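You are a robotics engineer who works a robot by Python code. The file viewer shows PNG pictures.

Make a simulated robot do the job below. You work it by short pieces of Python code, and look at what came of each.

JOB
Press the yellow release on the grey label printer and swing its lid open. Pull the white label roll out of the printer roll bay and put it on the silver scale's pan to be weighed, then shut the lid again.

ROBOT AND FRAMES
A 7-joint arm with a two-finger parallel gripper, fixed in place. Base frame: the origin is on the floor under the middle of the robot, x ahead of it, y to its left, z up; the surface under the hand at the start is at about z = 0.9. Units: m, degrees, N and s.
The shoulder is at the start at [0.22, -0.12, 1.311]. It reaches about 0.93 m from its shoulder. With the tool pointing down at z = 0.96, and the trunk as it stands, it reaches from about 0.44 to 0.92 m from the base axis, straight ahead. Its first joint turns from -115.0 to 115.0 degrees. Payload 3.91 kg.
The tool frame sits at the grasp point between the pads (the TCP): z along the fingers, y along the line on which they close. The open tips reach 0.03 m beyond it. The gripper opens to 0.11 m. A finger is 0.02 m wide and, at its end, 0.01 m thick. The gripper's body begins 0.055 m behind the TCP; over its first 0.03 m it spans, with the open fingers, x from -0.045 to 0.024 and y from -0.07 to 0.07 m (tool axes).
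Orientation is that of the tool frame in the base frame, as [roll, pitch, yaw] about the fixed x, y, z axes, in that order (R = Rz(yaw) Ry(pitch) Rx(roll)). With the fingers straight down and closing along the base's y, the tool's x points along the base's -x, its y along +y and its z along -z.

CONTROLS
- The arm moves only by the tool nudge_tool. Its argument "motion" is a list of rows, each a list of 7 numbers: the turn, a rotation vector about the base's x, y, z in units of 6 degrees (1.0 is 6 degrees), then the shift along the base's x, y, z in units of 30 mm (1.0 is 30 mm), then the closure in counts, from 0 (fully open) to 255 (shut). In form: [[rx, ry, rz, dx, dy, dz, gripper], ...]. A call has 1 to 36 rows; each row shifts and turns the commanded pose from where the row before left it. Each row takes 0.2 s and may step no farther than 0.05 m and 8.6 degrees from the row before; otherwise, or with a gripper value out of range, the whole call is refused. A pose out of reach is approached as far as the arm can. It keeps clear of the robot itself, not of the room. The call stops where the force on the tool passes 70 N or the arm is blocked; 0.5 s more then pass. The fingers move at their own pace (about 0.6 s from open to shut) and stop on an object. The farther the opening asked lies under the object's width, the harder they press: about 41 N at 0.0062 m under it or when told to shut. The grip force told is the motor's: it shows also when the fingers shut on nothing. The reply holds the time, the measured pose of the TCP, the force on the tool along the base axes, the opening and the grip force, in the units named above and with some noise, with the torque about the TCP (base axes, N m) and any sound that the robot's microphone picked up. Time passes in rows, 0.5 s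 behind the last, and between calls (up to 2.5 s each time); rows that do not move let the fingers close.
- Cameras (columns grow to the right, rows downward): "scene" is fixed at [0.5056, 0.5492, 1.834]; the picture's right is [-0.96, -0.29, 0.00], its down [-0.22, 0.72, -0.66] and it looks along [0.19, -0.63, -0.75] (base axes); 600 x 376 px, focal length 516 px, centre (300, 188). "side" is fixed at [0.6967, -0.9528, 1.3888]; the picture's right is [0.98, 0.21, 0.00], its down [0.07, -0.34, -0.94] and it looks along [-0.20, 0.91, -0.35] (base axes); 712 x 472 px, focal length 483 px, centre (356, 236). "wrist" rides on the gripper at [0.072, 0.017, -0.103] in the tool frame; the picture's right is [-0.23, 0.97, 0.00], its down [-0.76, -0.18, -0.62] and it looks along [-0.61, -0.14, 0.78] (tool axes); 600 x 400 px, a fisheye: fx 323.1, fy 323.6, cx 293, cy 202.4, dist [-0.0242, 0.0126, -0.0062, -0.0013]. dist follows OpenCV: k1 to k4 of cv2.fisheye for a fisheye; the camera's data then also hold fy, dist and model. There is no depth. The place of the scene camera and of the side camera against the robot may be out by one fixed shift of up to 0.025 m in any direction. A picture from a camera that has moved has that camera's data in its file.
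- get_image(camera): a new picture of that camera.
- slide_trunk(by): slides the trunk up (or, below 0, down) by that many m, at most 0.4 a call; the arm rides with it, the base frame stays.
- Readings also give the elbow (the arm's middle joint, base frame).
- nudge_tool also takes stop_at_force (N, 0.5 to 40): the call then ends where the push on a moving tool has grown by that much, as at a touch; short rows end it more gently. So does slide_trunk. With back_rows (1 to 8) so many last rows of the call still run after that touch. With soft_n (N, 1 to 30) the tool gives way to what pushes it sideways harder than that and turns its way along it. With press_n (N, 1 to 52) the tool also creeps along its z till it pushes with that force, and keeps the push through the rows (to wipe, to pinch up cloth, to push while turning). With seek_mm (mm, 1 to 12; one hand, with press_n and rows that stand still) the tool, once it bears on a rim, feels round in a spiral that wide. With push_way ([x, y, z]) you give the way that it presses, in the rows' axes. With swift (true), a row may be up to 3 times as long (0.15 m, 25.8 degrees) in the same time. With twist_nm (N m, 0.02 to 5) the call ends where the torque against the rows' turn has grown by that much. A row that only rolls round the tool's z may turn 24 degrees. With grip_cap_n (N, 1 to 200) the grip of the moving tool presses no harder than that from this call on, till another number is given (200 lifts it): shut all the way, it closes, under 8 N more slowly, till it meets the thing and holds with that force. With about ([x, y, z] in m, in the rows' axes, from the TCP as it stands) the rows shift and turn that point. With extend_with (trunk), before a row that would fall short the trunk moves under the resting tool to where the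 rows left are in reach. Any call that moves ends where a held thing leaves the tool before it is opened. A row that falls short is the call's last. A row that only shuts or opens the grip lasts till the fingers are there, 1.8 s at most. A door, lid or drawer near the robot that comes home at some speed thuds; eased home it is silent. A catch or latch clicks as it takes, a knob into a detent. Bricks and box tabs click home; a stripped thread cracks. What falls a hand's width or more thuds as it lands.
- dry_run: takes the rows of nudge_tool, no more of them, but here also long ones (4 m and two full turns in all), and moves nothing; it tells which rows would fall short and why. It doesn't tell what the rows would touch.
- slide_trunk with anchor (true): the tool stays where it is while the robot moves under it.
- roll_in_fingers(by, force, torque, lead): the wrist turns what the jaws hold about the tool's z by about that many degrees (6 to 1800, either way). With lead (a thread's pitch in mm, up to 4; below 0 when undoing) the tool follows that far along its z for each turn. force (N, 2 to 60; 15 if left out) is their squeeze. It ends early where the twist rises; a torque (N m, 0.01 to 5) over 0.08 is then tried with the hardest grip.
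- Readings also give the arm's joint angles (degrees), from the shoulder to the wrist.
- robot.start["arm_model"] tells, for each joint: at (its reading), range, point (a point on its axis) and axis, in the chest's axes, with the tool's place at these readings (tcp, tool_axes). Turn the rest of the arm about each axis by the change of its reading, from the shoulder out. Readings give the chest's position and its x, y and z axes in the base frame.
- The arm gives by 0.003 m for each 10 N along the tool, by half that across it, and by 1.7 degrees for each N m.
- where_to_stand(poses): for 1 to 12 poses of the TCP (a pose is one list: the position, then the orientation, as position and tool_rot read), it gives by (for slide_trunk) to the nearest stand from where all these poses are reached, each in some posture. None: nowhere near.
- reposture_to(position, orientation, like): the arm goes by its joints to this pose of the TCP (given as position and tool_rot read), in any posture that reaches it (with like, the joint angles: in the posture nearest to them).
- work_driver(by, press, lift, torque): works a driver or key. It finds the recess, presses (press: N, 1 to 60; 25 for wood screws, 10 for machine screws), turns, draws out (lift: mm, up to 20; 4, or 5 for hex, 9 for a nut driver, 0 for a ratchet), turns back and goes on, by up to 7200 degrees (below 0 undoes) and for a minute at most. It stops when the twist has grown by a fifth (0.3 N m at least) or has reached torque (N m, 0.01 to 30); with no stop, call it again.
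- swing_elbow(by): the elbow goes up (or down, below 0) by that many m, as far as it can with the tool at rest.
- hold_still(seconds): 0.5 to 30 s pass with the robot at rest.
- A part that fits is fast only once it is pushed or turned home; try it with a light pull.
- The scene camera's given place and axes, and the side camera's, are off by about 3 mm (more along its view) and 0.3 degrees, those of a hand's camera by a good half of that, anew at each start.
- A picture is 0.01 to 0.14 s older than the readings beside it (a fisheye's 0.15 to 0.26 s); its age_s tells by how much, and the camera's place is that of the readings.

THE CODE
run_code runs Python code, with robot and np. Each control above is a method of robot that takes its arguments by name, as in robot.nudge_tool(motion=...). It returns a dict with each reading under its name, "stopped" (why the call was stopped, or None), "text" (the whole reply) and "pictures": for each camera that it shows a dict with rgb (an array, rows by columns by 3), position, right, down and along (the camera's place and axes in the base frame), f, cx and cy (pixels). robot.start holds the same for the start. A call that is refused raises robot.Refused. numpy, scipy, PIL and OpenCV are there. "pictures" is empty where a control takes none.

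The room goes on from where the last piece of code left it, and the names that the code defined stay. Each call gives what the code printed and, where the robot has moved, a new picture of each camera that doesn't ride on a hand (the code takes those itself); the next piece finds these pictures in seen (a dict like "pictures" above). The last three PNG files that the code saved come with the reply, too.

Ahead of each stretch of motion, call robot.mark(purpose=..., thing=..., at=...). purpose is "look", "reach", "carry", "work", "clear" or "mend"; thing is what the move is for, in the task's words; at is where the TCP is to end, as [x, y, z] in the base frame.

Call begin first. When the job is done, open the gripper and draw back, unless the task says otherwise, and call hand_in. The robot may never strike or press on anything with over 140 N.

Request:
begin()

```text
The code runs in /workdir/runs/start0.
time_s: 0.0
position: [0.3488, 0.3326, 1.2989]
tool_rot: [180.0, 0.0, -180.0]
ft_force: [-1.0, 0.3, 0.4]
moment: [-0.01, -0.03, -0.01]
width: 0.1101
finger_force: 0.0
joint angles: [-69.3, 20.0, 6.1, 103.2, -2.5, 56.9, 76.4]
elbow: [0.2755, 0.0372, 1.6559]
trunk travel left (down, up): [-0.886, 0.104]
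chest position: [0.2207, -0.0004, 1.3108]
chest axes: [[1.0, 0.0, -0.0006], [0.0, 1.0, -0.0001], [0.0006, 0.0001, 1.0]]
at 0 s; pictures: scene, side
```

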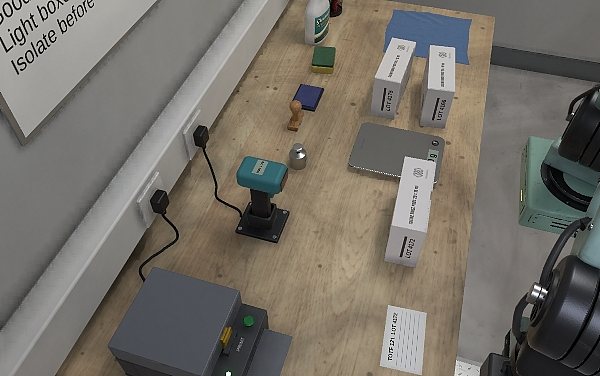

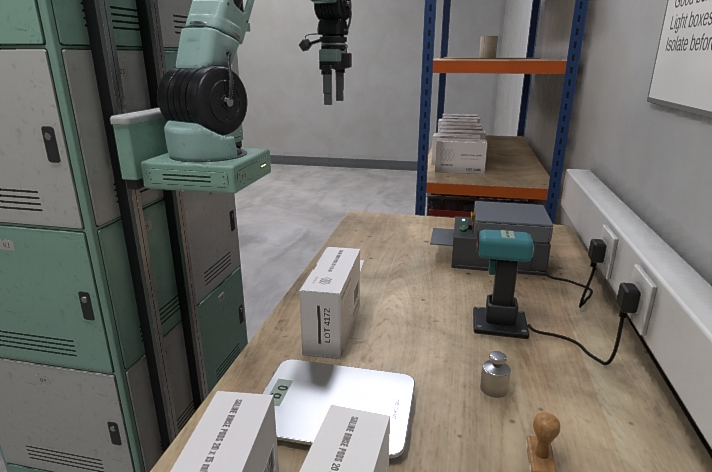

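```python
import numpy as np, cv2
from PIL import Image
print(robot.start.keys())
print(robot.start['arm_model'])
P={}
for c in ['scene','side','wrist']:
    r=robot.get_image(camera=c)
    P[c]=r['pictures'][c]
    print({k:v for k,v in P[c].items() if k!='rgb'})
def crop(p,box,s,name):
    im=Image.fromarray(p['rgb']).crop(box)
    im=im.resize((int(im.width*s),int(im.height*s)),Image.BICUBIC); im.save(name)
crop(P['scene'],(90,246,310,376),5,'a.png')
crop(P['side'],(415,180,575,290),7,'b.png')
crop(P['wrist'],(0,0,600,400),2,'c.png')
```

```text
dict_keys(['stopped', 'text', 'time_s', 'position', 'tool_rot', 'ft_force', 'moment', 'width', 'finger_force', 'joint angles', 'elbow', 'trunk travel left (down, up)', 'chest position', 'chest axes', 'pictures', 'arm_model'])
{'at': [-69.32, 20.02, 6.1, 103.17, -2.49, 56.93, 76.44], 'range': [[-112.0, 112.0], [-18.0, 155.0], [-147.0, 147.0], [2.0, 147.0], [-164.0, 164.0], [-115.0, 115.0], [-172.0, 172.0]], 'point': [[-0.0007, -0.1201, -0.0997], [-0.0008, -0.1201, 0.0003], [0.013, -0.0834, 0.1079], [0.0539, 0.0367, 0.346], [0.0817, 0.1447, 0.3188], [0.1271, 0.3322, 0.1933], [0.1271, 0.3322, 0.1233]], 'axis': [[0.0006, 0.0001, -1.0], [-0.9356, 0.3531, -0.0005], [0.1203, 0.3202, 0.9397], [-0.9656, 0.2577, 0.0359], [0.1972, 0.8147, -0.5454], [-0.972, 0.2349, -0.0006], [0.0006, 0.0002, -1.0]], 'slides': [False, False, False, False, False, False, False], 'tcp': [0.1272, 0.3322, -0.0117], 'tool_axes': [[-1.0, 0.0004, -0.0006], [0.0004, 1.0, 0.0002], [0.0006, 0.0002, -1.0]]}
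{'position': array([0.5056, 0.5492, 1.834 ]), 'right': array([-0.9557, -0.2944,  0.    ]), 'down': array([-0.221 ,  0.7176, -0.6605]), 'along': array([ 0.1944, -0.6312, -0.7508]), 'f': 516.5, 'cx': 300.0, 'cy': 188.0, 'age_s': 0.059}
{'position': array([ 0.6967, -0.9528,  1.3888]), 'right': array([0.977 , 0.2133, 0.    ]), 'down': array([ 0.0749, -0.3429, -0.9364]), 'along': array([-0.1997,  0.9148, -0.351 ]), 'f': 482.7, 'cx': 356.0, 'cy': 236.0, 'age_s': 0.092}
{'position': array([0.2763, 0.3492, 1.4013]), 'right': array([0.2283, 0.9736, 0.0012]), 'down': array([ 0.7618, -0.1793,  0.6226]), 'along': array([ 0.6063, -0.1413, -0.7826]), 'f': 323.1, 'cx': 293.0, 'cy': 202.4, 'fy': 323.6, 'dist': array([-0.0242,  0.0126, -0.0062, -0.0013]), 'model': 'fisheye', 'age_s': 0.237}
at 0 s; pictures: a.png, b.png, c.png
```

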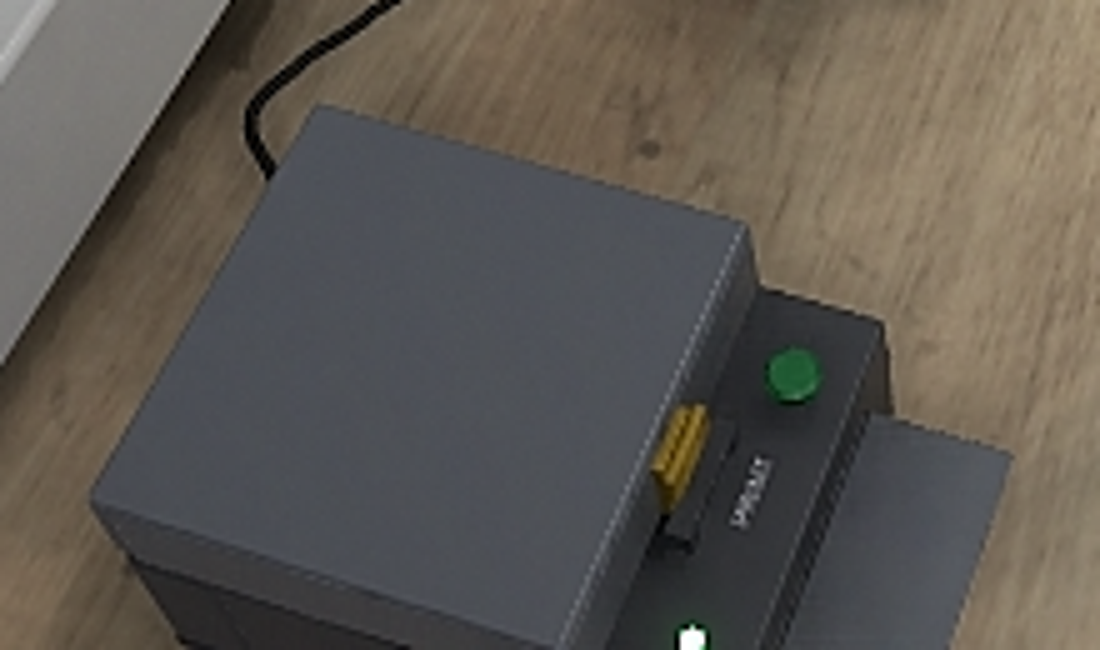

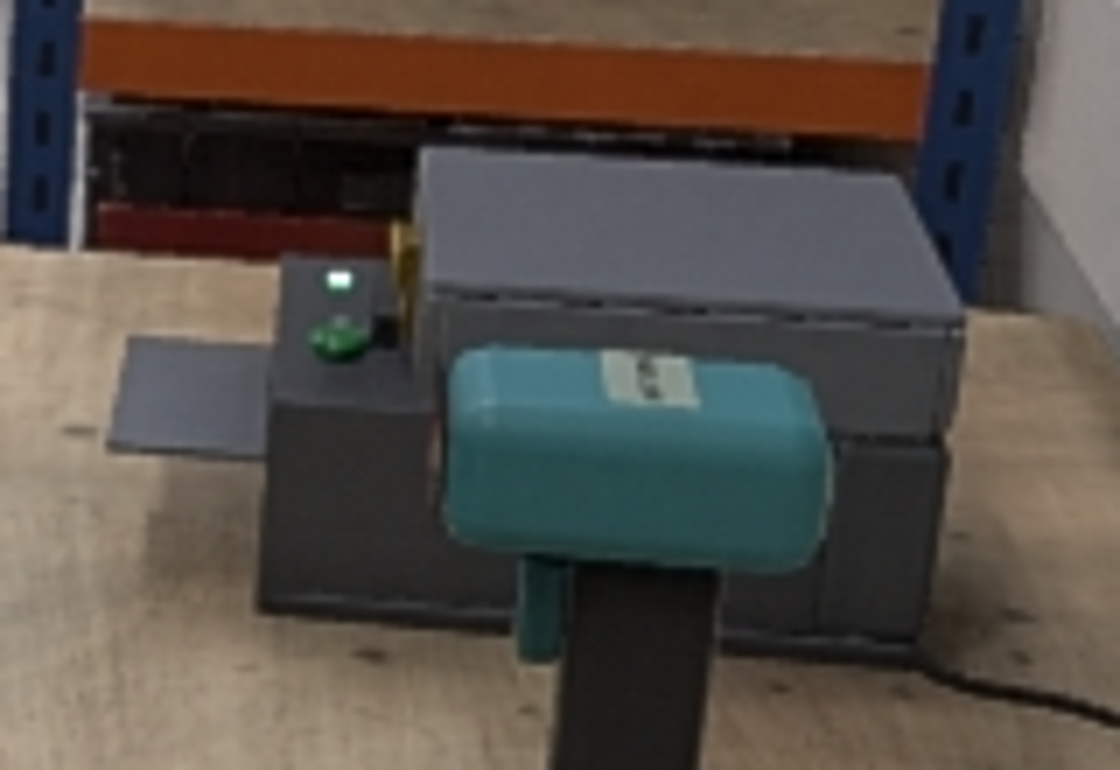

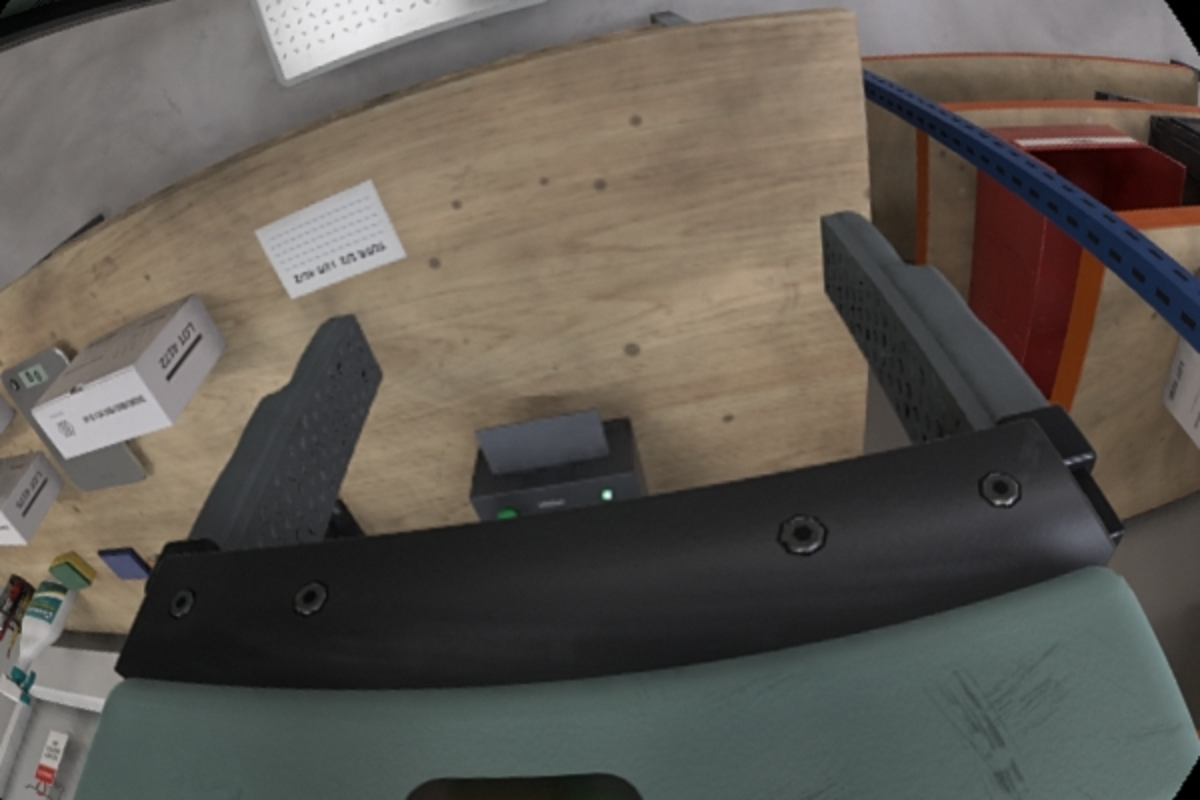

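```python
from scipy.spatial.transform import Rotation as Rot
np.set_printoptions(precision=4,suppress=True)
def ray(p,u,v):
    if p.get('model')=='fisheye':
        K=np.array([[p['f'],0,p['cx']],[0,p['fy'],p['cy']],[0,0,1]])
        x,y=cv2.fisheye.undistortPoints(np.array([[[u,v]]],float),K,np.array(p['dist'],float))[0,0]
    else:
        x=(u-p['cx'])/p['f'];y=(v-p['cy'])/p['f']
    d=x*p['right']+y*p['down']+p['along']
    return np.array(p['position']),d/np.linalg.norm(d)
def proj(p,X):
    d=np.array(X,float)-p['position']
    c=np.array([d@p['right'],d@p['down'],d@p['along']])
    if p.get('model')=='fisheye':
        r=np.hypot(c[0],c[1]);th=np.arctan2(r,c[2]);k=p['dist']
        td=th*(1+k[0]*th**2+k[1]*th**4+k[2]*th**6+k[3]*th**8)
        return np.array([p['cx']+p['f']*td*c[0]/r,p['cy']+p['fy']*td*c[1]/r])
    return np.array([p['cx']+p['f']*c[0]/c[2],p['cy']+p['f']*c[1]/c[2]])
def onz(p,u,v,z):
    o,d=ray(p,u,v);return o+d*(z-o[2])/d[2]
def onplane(p,u,v,ax,val):
    o,d=ray(p,u,v);return o+d*(val-o[ax])/d[ax]
def tri(*obs):
    A=np.zeros((3,3));b=np.zeros(3);R=[]
    for p,u,v in obs:
        o,d=ray(p,u,v);M=np.eye(3)-np.outer(d,d);A+=M;b+=M@o;R.append((o,M))
    X=np.linalg.solve(A,b)
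    return X,np.array([np.linalg.norm(M@(X-o)) for o,M in R])
def cp(box,s,x,y): return (box[0]+x/s-0.5,box[1]+y/s-0.5)
def avg(c,n=8):
    L=[robot.get_image(camera=c)['pictures'][c] for i in range(n)]
    p=dict(L[-1]);p['rgb']=np.mean([l['rgb'].astype(float) for l in L],0).round().astype(np.uint8);return p
for c in P: P[c]=avg(c)
sa=lambda x,y:(P['scene'],*cp((90,246),5,x,y))
sb=lambda x,y:(P['side'],*cp((415,180),7,x,y))
sw=lambda x,y:(P['wrist'],*cp((0,0),2,x,y))
print('lid FR',tri(sa(746,225),sb(428,290)))
print('lid BR',tri(sa(318,103),sb(965,322)))
print('lid BL',tri(sa(90,497),sb(897,177)))
print('lid FL',tri(sa(557,650),sb(421,148)))
print('green',tri(sa(794,373),sb(338,338)),tri(sa(794,373),sb(338,338),sw(508,516)))
print('led',tri(sa(692,638),sb(339,277)),tri(sa(692,638),sb(339,277),sw(607,495)))
print('tray R',tri(sa(1013,457),sb(108,447)),tri(sa(1013,457),sw(477,431)),tri(sb(108,447),sw(477,431)))
print('body FR top',tri(sa(882,322),sb(272,402)))
print('yellow',tri(sa(705,407),sb(393,255)),tri(sa(672,482),sb(392,222)))
crop(P['scene'],(90,246,310,376),5,'a.png')
crop(P['scene'],(300,20,600,376),3,'b.png')
crop(P['side'],(160,200,560,472),3,'c.png')
print(robot.get_image(camera='side')['text'])
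```

```text
lid FR (array([0.7435, 0.1363, 1.0313]), array([0.0023, 0.0023]))
lid BR (array([0.9105, 0.1365, 1.033 ]), array([0.0024, 0.0024]))
lid BL (array([0.9101, 0.2944, 1.0342]), array([0.0017, 0.0017]))
lid FL (array([0.7431, 0.2956, 1.0342]), array([0.0026, 0.0026]))
green (array([0.7157, 0.1702, 1.0004]), array([0.0015, 0.0015])) (array([0.7136, 0.1704, 0.9958]), array([0.005 , 0.004 , 0.0075]))
led (array([0.716 , 0.2651, 0.9914]), array([0.0017, 0.0017])) (array([0.714 , 0.2663, 0.9871]), array([0.0051, 0.0034, 0.0069]))
tray R (array([0.6399, 0.1585, 0.9581]), array([0.0009, 0.0009])) (array([0.6439, 0.1519, 0.9358]), array([0.0031, 0.0031])) (array([0.6348, 0.1627, 0.9533]), array([0.0048, 0.0048]))
body FR top (array([0.6955, 0.1363, 0.9877]), array([0.0017, 0.0017]))
yellow (array([0.7335, 0.2007, 1.022 ]), array([0.0025, 0.0025])) (array([0.733, 0.23 , 1.025]), array([0.0025, 0.0025]))
taken
at 0 s; pictures: a.png, b.png, c.png
```

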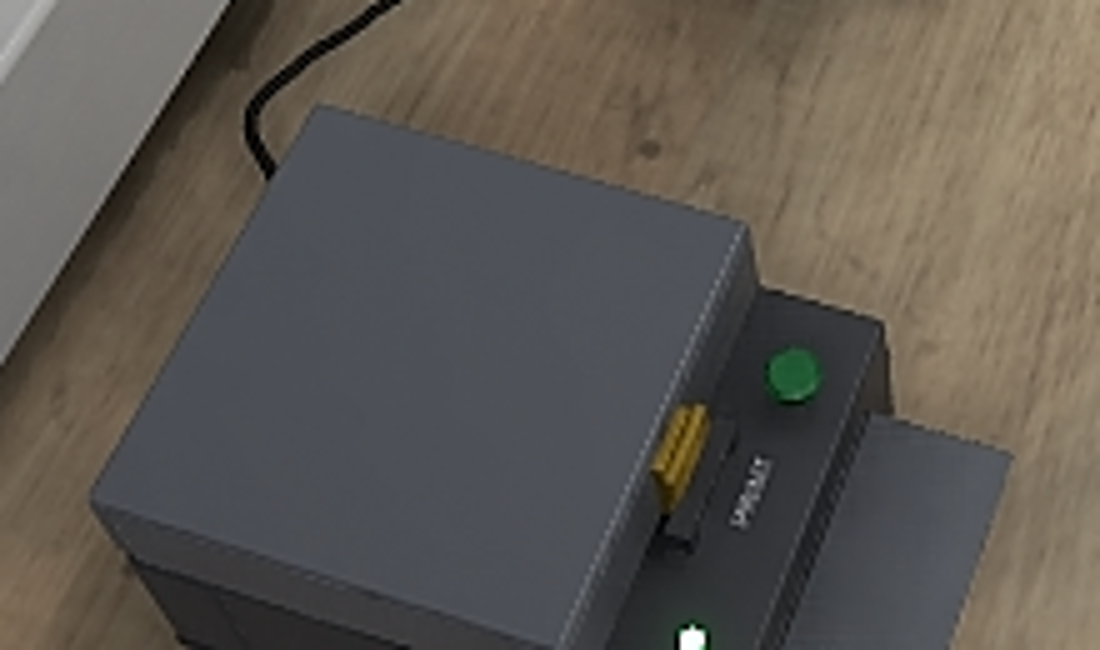

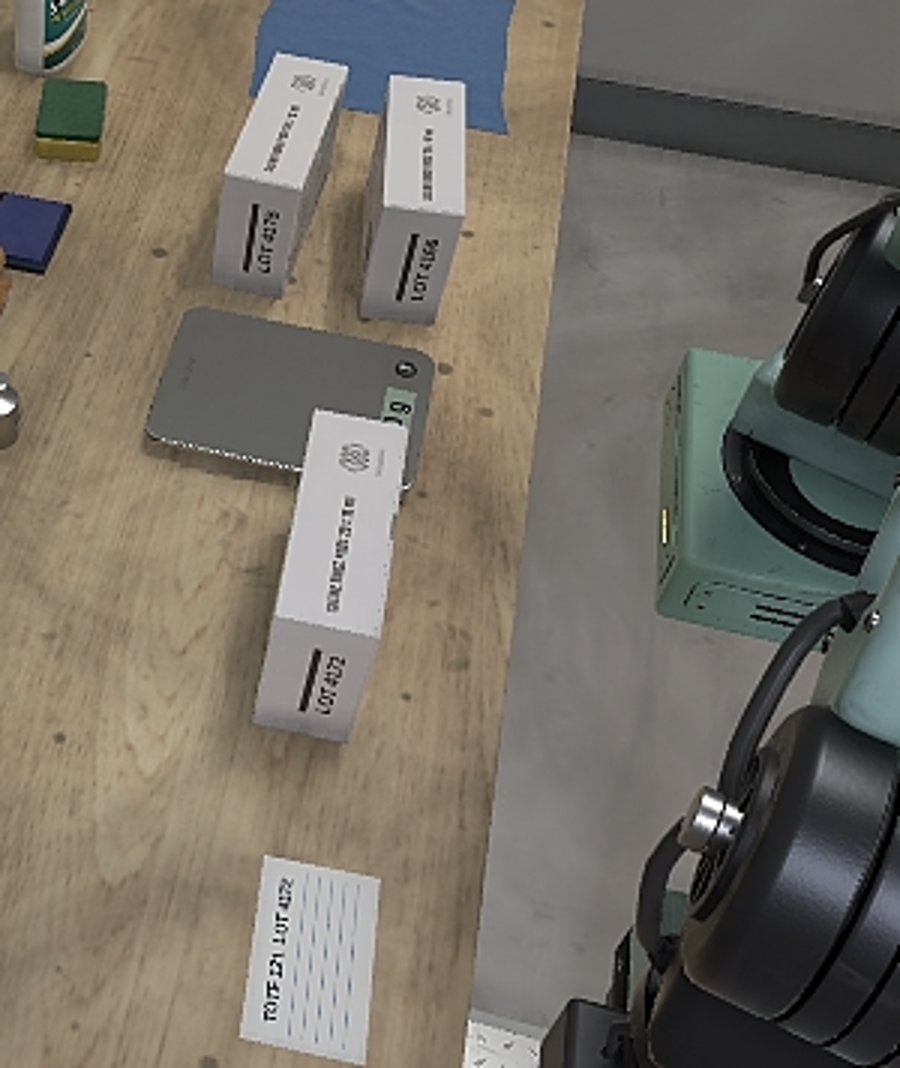

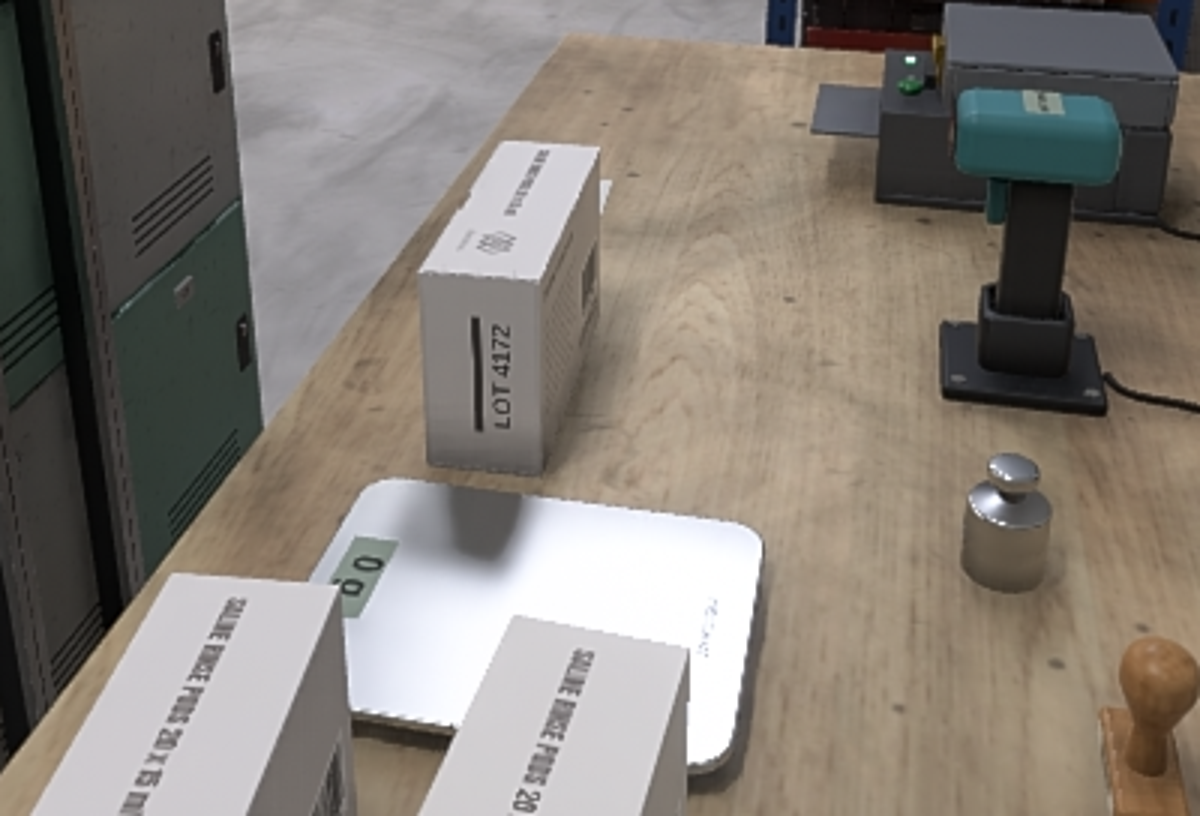

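```python
s2=lambda x,y:(P['scene'],*cp((300,20),3,x,y))
d2=lambda x,y:(P['side'],*cp((160,200),3,x,y))
print('box1 top',tri(s2(314,408),d2(541,279)),tri(s2(408,424),d2(419,271)),tri(s2(274,616),d2(599,148)),tri(s2(379,636),d2(502,142)))
print('box1 top w',tri(s2(274,616),sw(171,424)),tri(s2(379,636),sw(133,365)),tri(s2(314,408),sw(66,459)),tri(s2(408,424),sw(32,410)))
print('box2 top',tri(s2(382,204),d2(339,587)),tri(s2(465,215),d2(171,574)))
print('box3 top',tri(s2(223,174),d2(689,649)),tri(s2(302,191),d2(515,616)))
print('card',tri(s2(241,1037),d2(612,181)),tri(s2(241,1037),sw(407,256)),tri(s2(265,855),sw(293,298)),tri(s2(381,878),sw(255,231)),tri(s2(365,1064),sw(371,180)))
print('scale',tri(s2(150,437),d2(755,528)),tri(s2(188,311),d2(722,757)))
for z in (0.9,0.92):
  print(z,[onz(*s2(x,y),z) for x,y in [(143,440),(188,304),(437,352),(412,493),(406,370)]])
  print(z,[onz(*d2(x,y),z) for x,y in [(768,523),(727,768),(372,476),(427,464),(541,474)]])
print('knot',tri(s2(59,738),d2(790,299)),tri(s2(160,253),d2(1056,664)))
print('printer base',onz(*sb(258,612),0.9),onz(*sb(925,662),0.9),onplane(*sb(258,612),1,0.1363),onplane(*sb(925,662),1,0.1363))
print('hinge',onplane(*sb(947,440),1,0.1363),onplane(*sb(965,322),1,0.1363),onplane(*sb(428,290),1,0.1363),onplane(*sb(272,402),1,0.1363))
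print('scanner',tri((P['scene'],260,167),sb(650,378)))
crop(P['scene'],(205,305,275,376),14,'a.png')
crop(P['side'],(450,195,500,245),18,'b.png')
crop(P['side'],(500,80,712,380),4,'c.png')
```

```text
box1 top (array([ 0.5235, -0.282 ,  1.0327]), array([0.0003, 0.0003])) (array([ 0.4561, -0.286 ,  1.0322]), array([0.0006, 0.0006])) (array([ 0.5153, -0.0875,  1.0302]), array([0.001, 0.001])) (array([ 0.4489, -0.0911,  1.0303]), array([0.0001, 0.0001]))
box1 top w (array([ 0.5158, -0.111 ,  1.003 ]), array([0.0019, 0.0019])) (array([ 0.4462, -0.1166,  0.9992]), array([0.0006, 0.0006])) (array([ 0.5229, -0.312 ,  1.0055]), array([0.0016, 0.0016])) (array([ 0.4531, -0.3213,  0.9992]), array([0.0006, 0.0006]))
box2 top (array([ 0.5096, -0.5382,  1.0312]), array([0.0006, 0.0006])) (array([ 0.4429, -0.5437,  1.0306]), array([0.0016, 0.0016]))
box3 top (array([ 0.6436, -0.5416,  1.0299]), array([0.0006, 0.0006])) (array([ 0.5771, -0.5379,  1.0297]), array([0.0012, 0.0012]))
card (array([0.4776, 0.1407, 0.9068]), array([0.0003, 0.0003])) (array([0.4768, 0.1302, 0.8747]), array([0.0033, 0.0033])) (array([ 0.4867, -0.0056,  0.8687]), array([0.0022, 0.0022])) (array([ 0.4072, -0.0145,  0.8644]), array([0.0019, 0.0019])) (array([0.3985, 0.1214, 0.8676]), array([0.0034, 0.0034]))
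scale (array([ 0.6473, -0.3233,  0.9231]), array([0.0004, 0.0004])) (array([ 0.6509, -0.4815,  0.9244]), array([0.0006, 0.0006]))
0.9 [array([ 0.6561, -0.3403,  0.9   ]), array([ 0.6575, -0.5183,  0.9   ]), array([ 0.4343, -0.5206,  0.9   ]), array([ 0.4342, -0.3466,  0.9   ]), array([ 0.4574, -0.4896,  0.9   ])]
0.9 [array([ 0.6509, -0.2863,  0.9   ]), array([ 0.6508, -0.4625,  0.9   ]), array([ 0.4245, -0.2911,  0.9   ]), array([ 0.4516, -0.273 ,  0.9   ]), array([ 0.5188, -0.2685,  0.9   ])]
0.92 [array([ 0.6529, -0.3212,  0.92  ]), array([ 0.6542, -0.4955,  0.92  ]), array([ 0.4358, -0.4977,  0.92  ]), array([ 0.4357, -0.3274,  0.92  ]), array([ 0.4584, -0.4674,  0.92  ])]
0.92 [array([ 0.6528, -0.3136,  0.92  ]), array([ 0.6527, -0.4826,  0.92  ]), array([ 0.4356, -0.3182,  0.92  ]), array([ 0.4616, -0.3008,  0.92  ]), array([ 0.526 , -0.2965,  0.92  ])]
knot (array([ 0.642 , -0.0347,  0.9056]), array([0.001, 0.001])) (array([ 0.7287, -0.4845,  0.9892]), array([0.0479, 0.0479]))
printer base [0.6944 0.1592 0.9   ] [0.9177 0.1655 0.9   ] [0.6945 0.1363 0.91  ] [0.9119 0.1363 0.9128]
hinge [0.9083 0.1363 0.9915] [0.9084 0.1363 1.0319] [0.7414 0.1363 1.0306] [0.6939 0.1363 0.9874]
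scanner (array([ 0.7893, -0.1051,  1.0908]), array([0.001, 0.001]))
at 0 s; pictures: a.png, b.png, c.png
```

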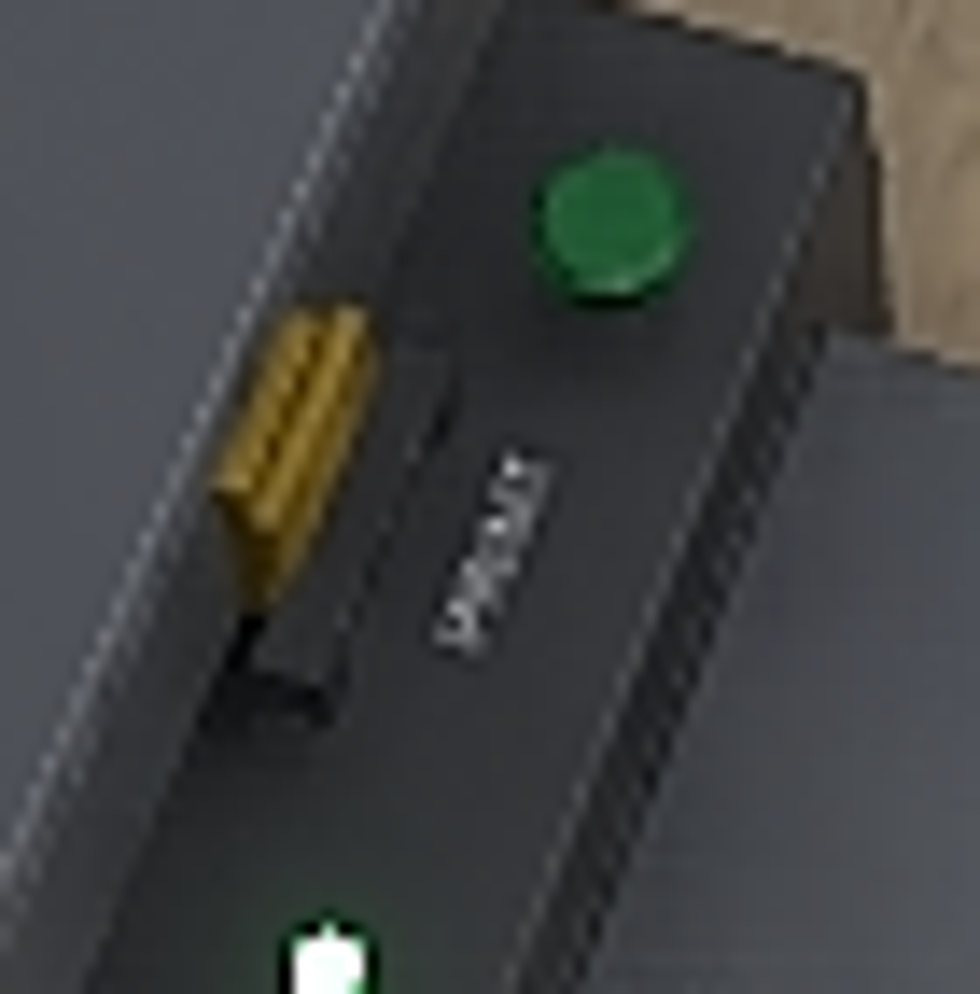

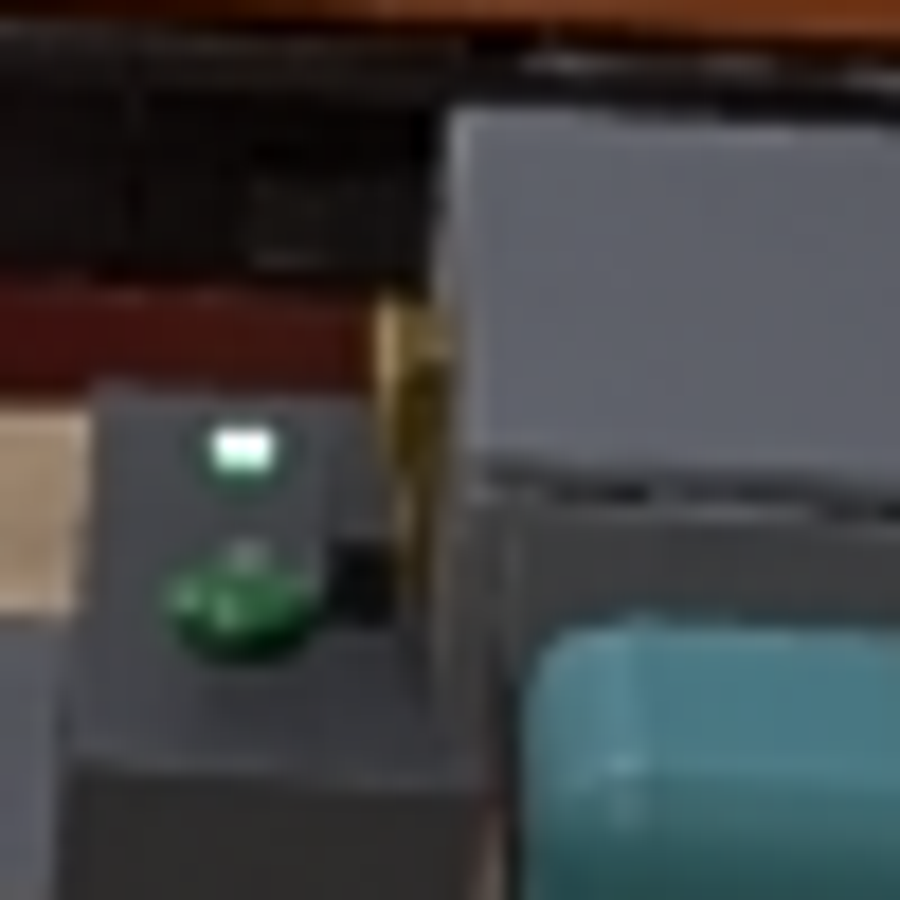

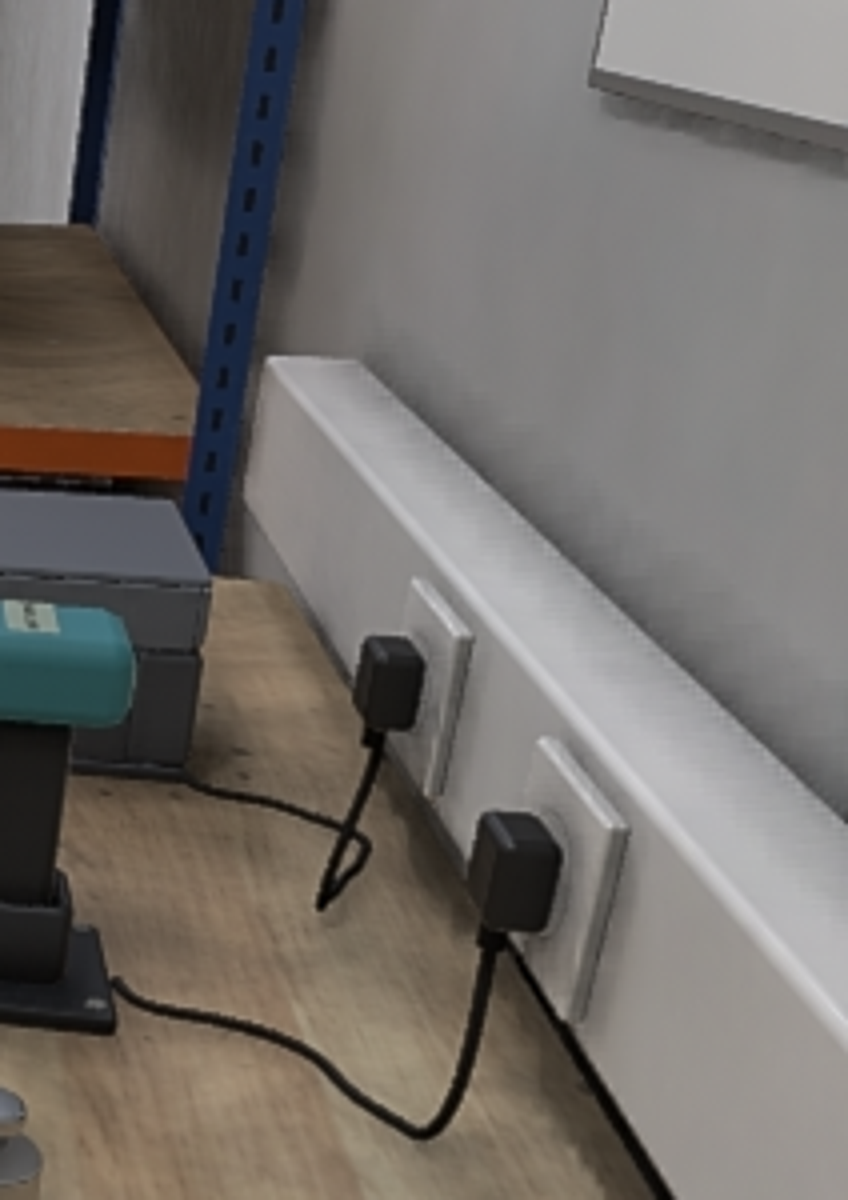

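```python
from scipy.optimize import least_squares
obs=[(tri(s2(274,616),d2(599,148))[0],sw(171,424)),(tri(s2(379,636),d2(502,142))[0],sw(133,365)),(tri(s2(314,408),d2(541,279))[0],sw(66,459)),(tri(s2(408,424),d2(419,271))[0],sw(32,410)),
(onz(*s2(241,1037),0.907),sw(407,256)),(onz(*s2(265,855),0.907),sw(293,298)),(onz(*s2(381,878),0.907),sw(255,231)),(onz(*s2(365,1064),0.907),sw(371,180)),
(tri(sa(692,638),sb(339,277))[0],sw(607,495)),(tri(sa(1013,457),sb(108,447))[0],sw(477,431))]
def res(s): return np.concatenate([proj(o[0],X+s)-np.array(o[1:]) for X,o in obs])
r=least_squares(res,np.zeros(3));print(r.x,r.fun.reshape(-1,2))
for sh in (np.zeros(3),r.x):
  for y in (-0.06,0.06):
    print(proj(P['side'],np.array([0.3488,0.3326+y,1.2689])-sh))
crop(P['side'],(290,0,370,120),8,'a.png')
crop(P['wrist'],(200,170,360,280),6,'b.png')
```

```text
[-0.0133  0.0043 -0.0045] [[ 1.4505 -0.3835]
 [ 0.1488  0.3549]
 [ 0.1997  0.6432]
 [-0.852   1.4854]
 [-0.1388 -0.4749]
 [-0.322   0.3242]
 [-0.4424 -0.0391]
 [-0.1904 -0.1492]
 [ 0.387  -0.7221]
 [-0.3449 -0.8785]]
[325.2494 105.2078]
[336.9685 101.1073]
[329.7967 103.6509]
[341.2136  99.6533]
at 0 s; pictures: a.png, b.png
```

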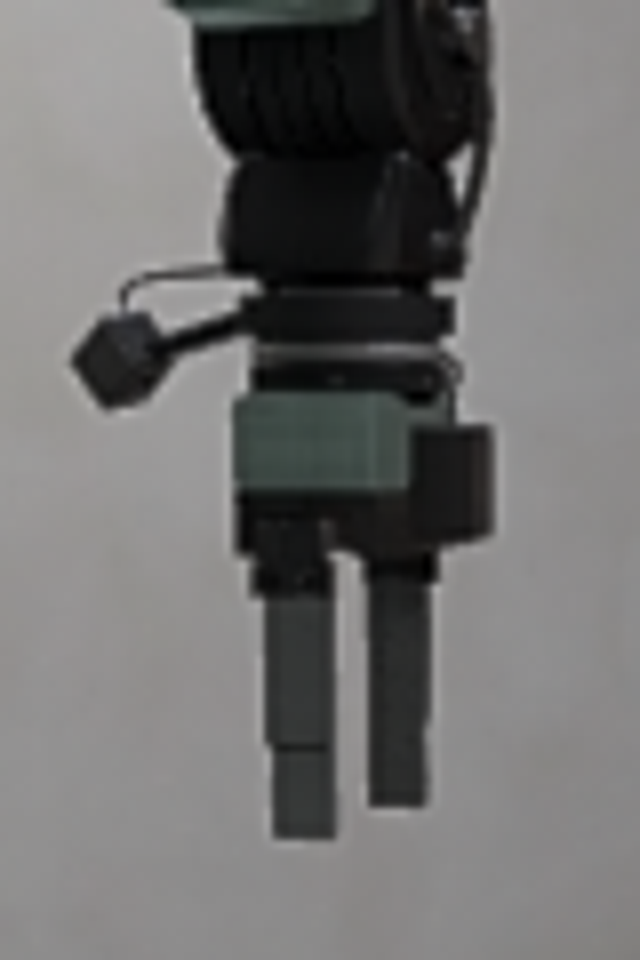

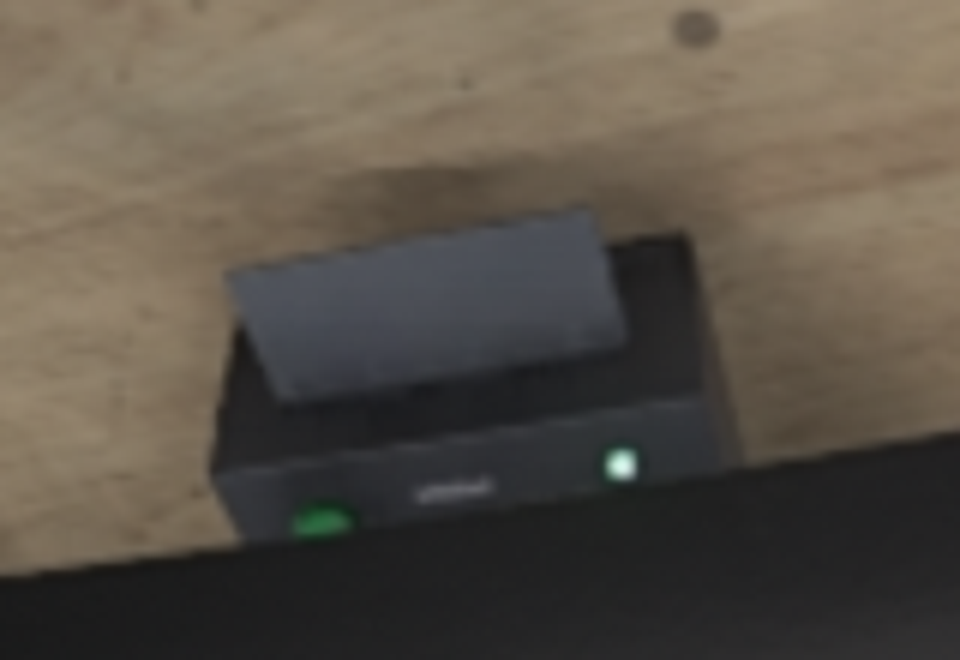

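```python
SH=np.array([-0.011,0.004,-0.005])
def fix(p):
    if p.get('model')=='fisheye' or p.get('fixed'): return p
    q=dict(p);q['position']=p['position']+SH;q['fixed']=True;return q
def pic(c,n=6): return fix(avg(c,n))
for c in P:P[c]=fix(P[c])
last=robot.start
def Rm(rpy): return Rot.from_euler('xyz',rpy,degrees=True)
R0=Rm([180,0,180])
def tilt(a,yaw=0,roll=0): return Rot.from_euler('z',yaw,degrees=True)*Rot.from_euler('y',-a,degrees=True)*R0*Rot.from_euler('z',roll,degrees=True)
def cur(): return np.array(last['position']),Rm(last['tool_rot'])
def rows_from(poses,start=None):
    p,R=start or cur();out=[]
    for q,S,g in poses:
        out.append([*(np.degrees((S*R.inv()).as_rotvec())/6),*((np.array(q)-p)/0.03),float(g)]);p,R=np.array(q),S
    return [[float(x) for x in r] for r in out]
def path(wps,g0,step=0.035,ang=7,start=None,ease=True,blend=0.0,n=None):
    # wps: list of (pos,R,grip); resampled with easing, corners rounded by blend
    p,R=start or cur();pts=[(p,R,g0)]+[(np.array(a,float),b,c) for a,b,c in wps]
    L=[max(np.linalg.norm(b[0]-a[0])/step,np.degrees((b[1]*a[1].inv()).magnitude())/ang,1e-6) for a,b in zip(pts,pts[1:])]
    C=np.concatenate([[0],np.cumsum(L)]);T=C[-1]
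    def at(s):
        s=min(max(s,0),T);i=min(np.searchsorted(C,s,'right')-1,len(L)-1);t=(s-C[i])/L[i];a,b=pts[i],pts[i+1]
        return a[0]+t*(b[0]-a[0]),Rot.from_rotvec(t*(b[1]*a[1].inv()).as_rotvec())*a[1],a[2]+t*(b[2]-a[2])
    N=n or int(np.ceil(T))+(2 if ease and T>2 else 0)
    w=np.ones(N)
    if ease and N>4: w[0]=w[-1]=0.35;w[1]=w[-2]=0.72
    S=np.cumsum(w)/w.sum()*T;out=[]
    for s in S:
        q,Q,g=at(s);h=min(blend,s,T-s)
        if h>0: q=np.mean([at(s+d)[0] for d in np.linspace(-h,h,11)],0)
        out.append((q,Q,round(g)))
    return out
def go(poses,**k):
    global last
    last=robot.nudge_tool(motion=rows_from(poses),**k);print(last['text']);return last
print(tilt(55).as_matrix())
print('wall trunking',tri((P['scene'],139,204),(P['side'],*cp((500,80),4,413,578))),tri((P['scene'],156,167),(P['side'],*cp((500,80),4,462,640))))
for nm,(x,y) in dict(lipR=(360,305),lipL=(272,530),topRb=(292,312),topLb=(213,490),keepR=(462,360),keepL=(335,690),keepLb=(255,668),ybot=(262,608)).items():
    print(nm,[onplane(P['scene'],*cp((205,305),14,x,y),1,yy) for yy in ((0.2,0.205) if 'R' in nm else (0.235,0.24))])
for nm,(x,y) in dict(lip=(378,375),liplow=(380,465),keeptop=(326,542),keepbot=(326,625),keepback=(395,542),ybot=(410,615)).items():
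    print(nm,onplane(P['side'],*cp((450,195),18,x,y),1,0.203))
ps=[([0.645,0.22,1.06],tilt(55),255),([0.70,0.22,1.02],tilt(55),255),([0.73,0.22,1.08],tilt(65),255),([0.80,0.22,1.14],tilt(75),255),([0.90,0.22,1.15],tilt(75),255),([0.81,0.22,1.15],tilt(15),0),([0.81,0.22,0.97],tilt(15),0)]
print(robot.dry_run(motion=rows_from(ps))['text'])
```

```text
[[-0.5736 -0.      0.8192]
 [ 0.      1.      0.    ]
 [-0.8192  0.     -0.5736]]
wall trunking (array([0.9725, 0.0437, 1.069 ]), array([0.0005, 0.0005])) (array([ 0.9769, -0.0469,  1.0733]), array([0.0068, 0.0068]))
lipR [array([0.7284, 0.2   , 1.0084]), array([0.7251, 0.205 , 1.0201])]
lipL [array([0.7239, 0.235 , 1.0209]), array([0.7203, 0.24  , 1.0336])]
topRb [array([0.7383, 0.2   , 1.0007]), array([0.7349, 0.205 , 1.0124])]
topLb [array([0.7306, 0.235 , 1.0274]), array([0.7269, 0.24  , 1.04  ])]
keepR [array([0.7158, 0.2   , 1.0013]), array([0.7126, 0.205 , 1.013 ])]
keepL [array([0.7207, 0.235 , 0.9782]), array([0.7172, 0.24  , 0.9915])]
keepLb [array([0.7314, 0.235 , 0.9774]), array([0.7277, 0.24  , 0.9908])]
ybot [array([0.7281, 0.235 , 0.9967]), array([0.7245, 0.24  , 1.0098])]
lip [0.7196 0.203  1.0184]
liplow [0.7209 0.203  1.0057]
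keeptop [0.7147 0.203  0.9941]
keepbot [0.7156 0.203  0.9822]
keepback [0.7238 0.203  0.9948]
ybot [0.7266 0.203  0.9845]
every row is in reach
at 0 s; pictures: scene, side
```

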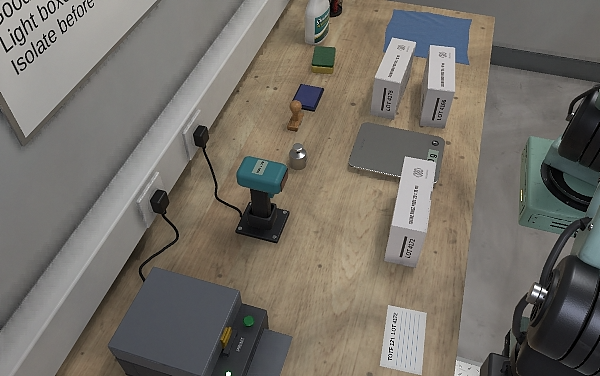

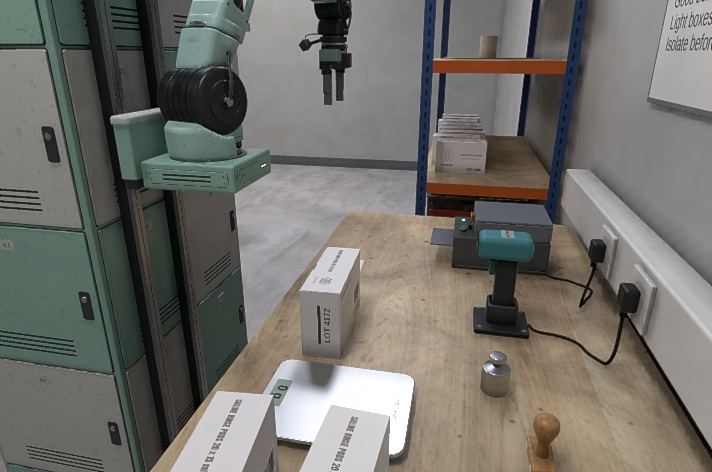

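```python
tgt=[0.653,0.22,1.066]
robot.mark(purpose='reach',thing='yellow release on the grey label printer',at=tgt)
go(path([(tgt,tilt(55),255)],0,step=0.04))
W1=pic('wrist');S1=pic('scene');D1=pic('side')
def cropr(p,box,s,name):
    im=Image.fromarray(p['rgb']).crop(box)
    im.resize((int(im.width*s),int(im.height*s)),Image.BICUBIC).rotate(180).save(name)
crop(W1,(0,0,600,400),2,'a.png')
print(proj(W1,[0.722,0.22,1.01]))
```

```text
time_s: 5.0
position: [0.6511, 0.2214, 1.066]
tool_rot: [-180.0, 54.9, 179.9]
ft_force: [0.3, -0.2, 0.1]
moment: [-0.01, -0.01, 0.04]
width: 0.0
finger_force: 31.7
joint angles: [-53.8, 53.2, -1.6, 115.7, -120.1, 47.6, 169.0]
elbow: [0.4137, 0.1445, 1.5096]
joints allow a turn about the tool's z of: [70.0, -360.0]
trunk travel left (down, up): [-0.886, 0.104]
chest position: [0.221, -0.0003, 1.3103]
chest axes: [[1.0, 0.0, -0.0009], [0.0, 1.0, -0.0001], [0.0009, 0.0001, 1.0]]
[288.9001  98.754 ]
at 5 s; pictures: scene, side, a.png
```

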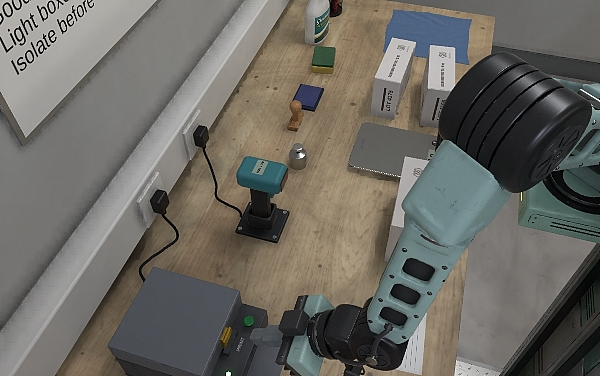

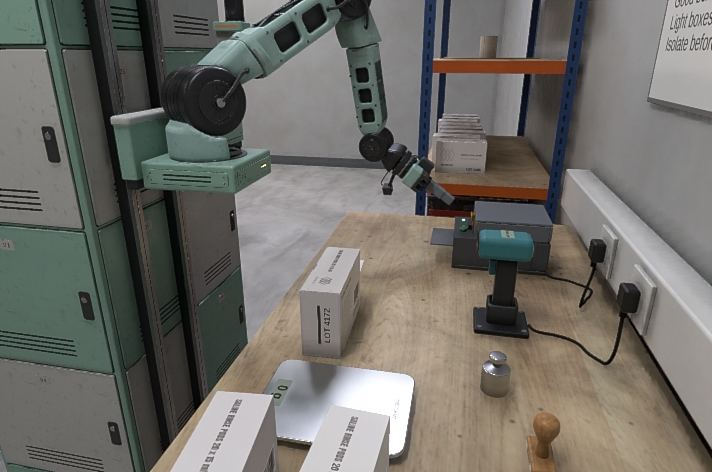

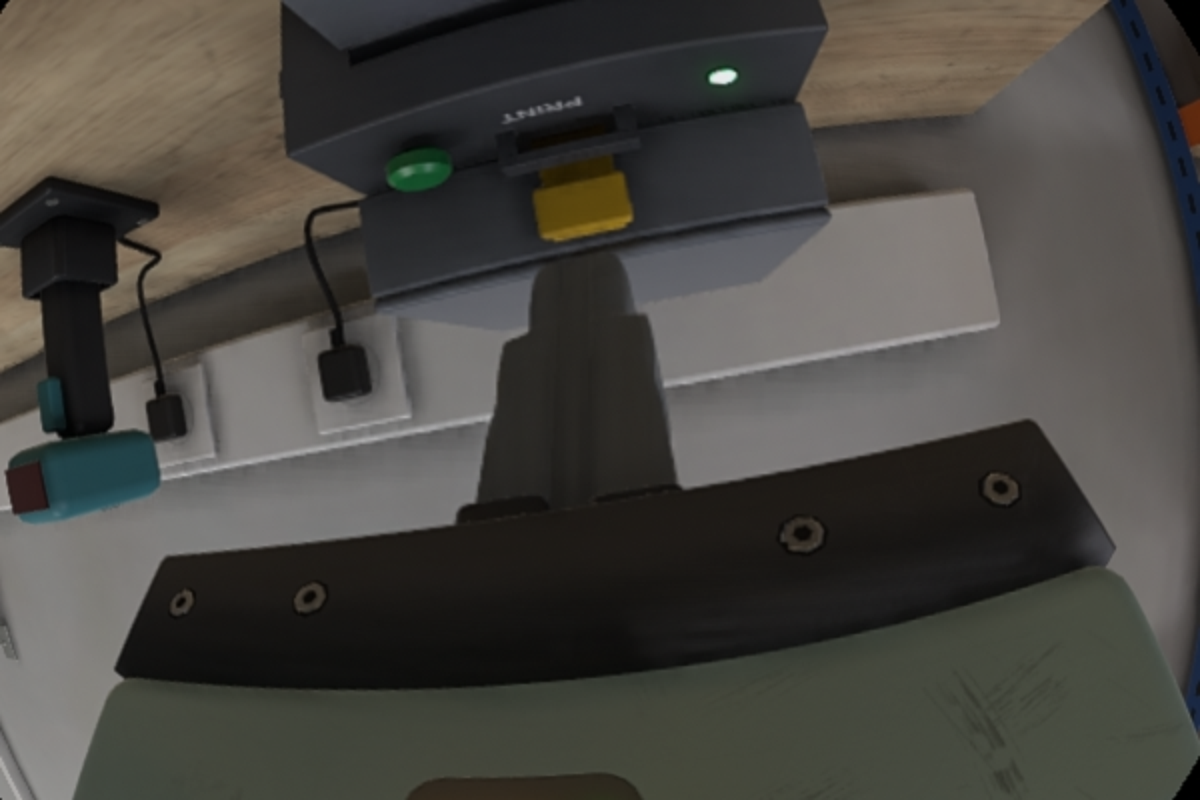

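```python
def virt(p,target,f,w=1100,h=800,up=(0,0,1),gain=1.0):
    a=np.array(target,float)-p['position'];a/=np.linalg.norm(a)
    r=np.cross(a,up);r/=np.linalg.norm(r);d=np.cross(a,r)
    u,v=np.meshgrid(np.arange(w),np.arange(h))
    D=((u-w/2)/f)[...,None]*r+((v-h/2)/f)[...,None]*d+a
    c=np.stack([D@p['right'],D@p['down'],D@p['along']],-1)
    if p.get('model')=='fisheye':
        rr=np.hypot(c[...,0],c[...,1])+1e-12;th=np.arctan2(rr,c[...,2]);k=p['dist']
        td=th*(1+k[0]*th**2+k[1]*th**4+k[2]*th**6+k[3]*th**8)
        mx=p['cx']+p['f']*td*c[...,0]/rr;my=p['cy']+p['fy']*td*c[...,1]/rr
    else:
        mx=p['cx']+p['f']*c[...,0]/c[...,2];my=p['cy']+p['f']*c[...,1]/c[...,2]
    im=cv2.remap(p['rgb'],mx.astype(np.float32),my.astype(np.float32),cv2.INTER_CUBIC)
    im=np.clip(im.astype(float)*gain,0,255).astype(np.uint8)
    return dict(rgb=im,position=p['position'],right=r,down=d,along=a,f=f,cx=w/2,cy=h/2,fixed=True)
def save(p,n): Image.fromarray(p['rgb']).save(n)
V1=virt(W1,[0.722,0.22,1.003],3200,gain=2.2);save(V1,'a.png')
V1b=virt(W1,[0.722,0.22,1.003],950,gain=1.8);save(V1b,'b.png')
crop(D1,(370,130,560,280),6,'c.png')
print(W1['position'])
```

```text
[0.5261 0.2391 1.065 ]
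at 5 s; pictures: a.png, b.png, c.png
```

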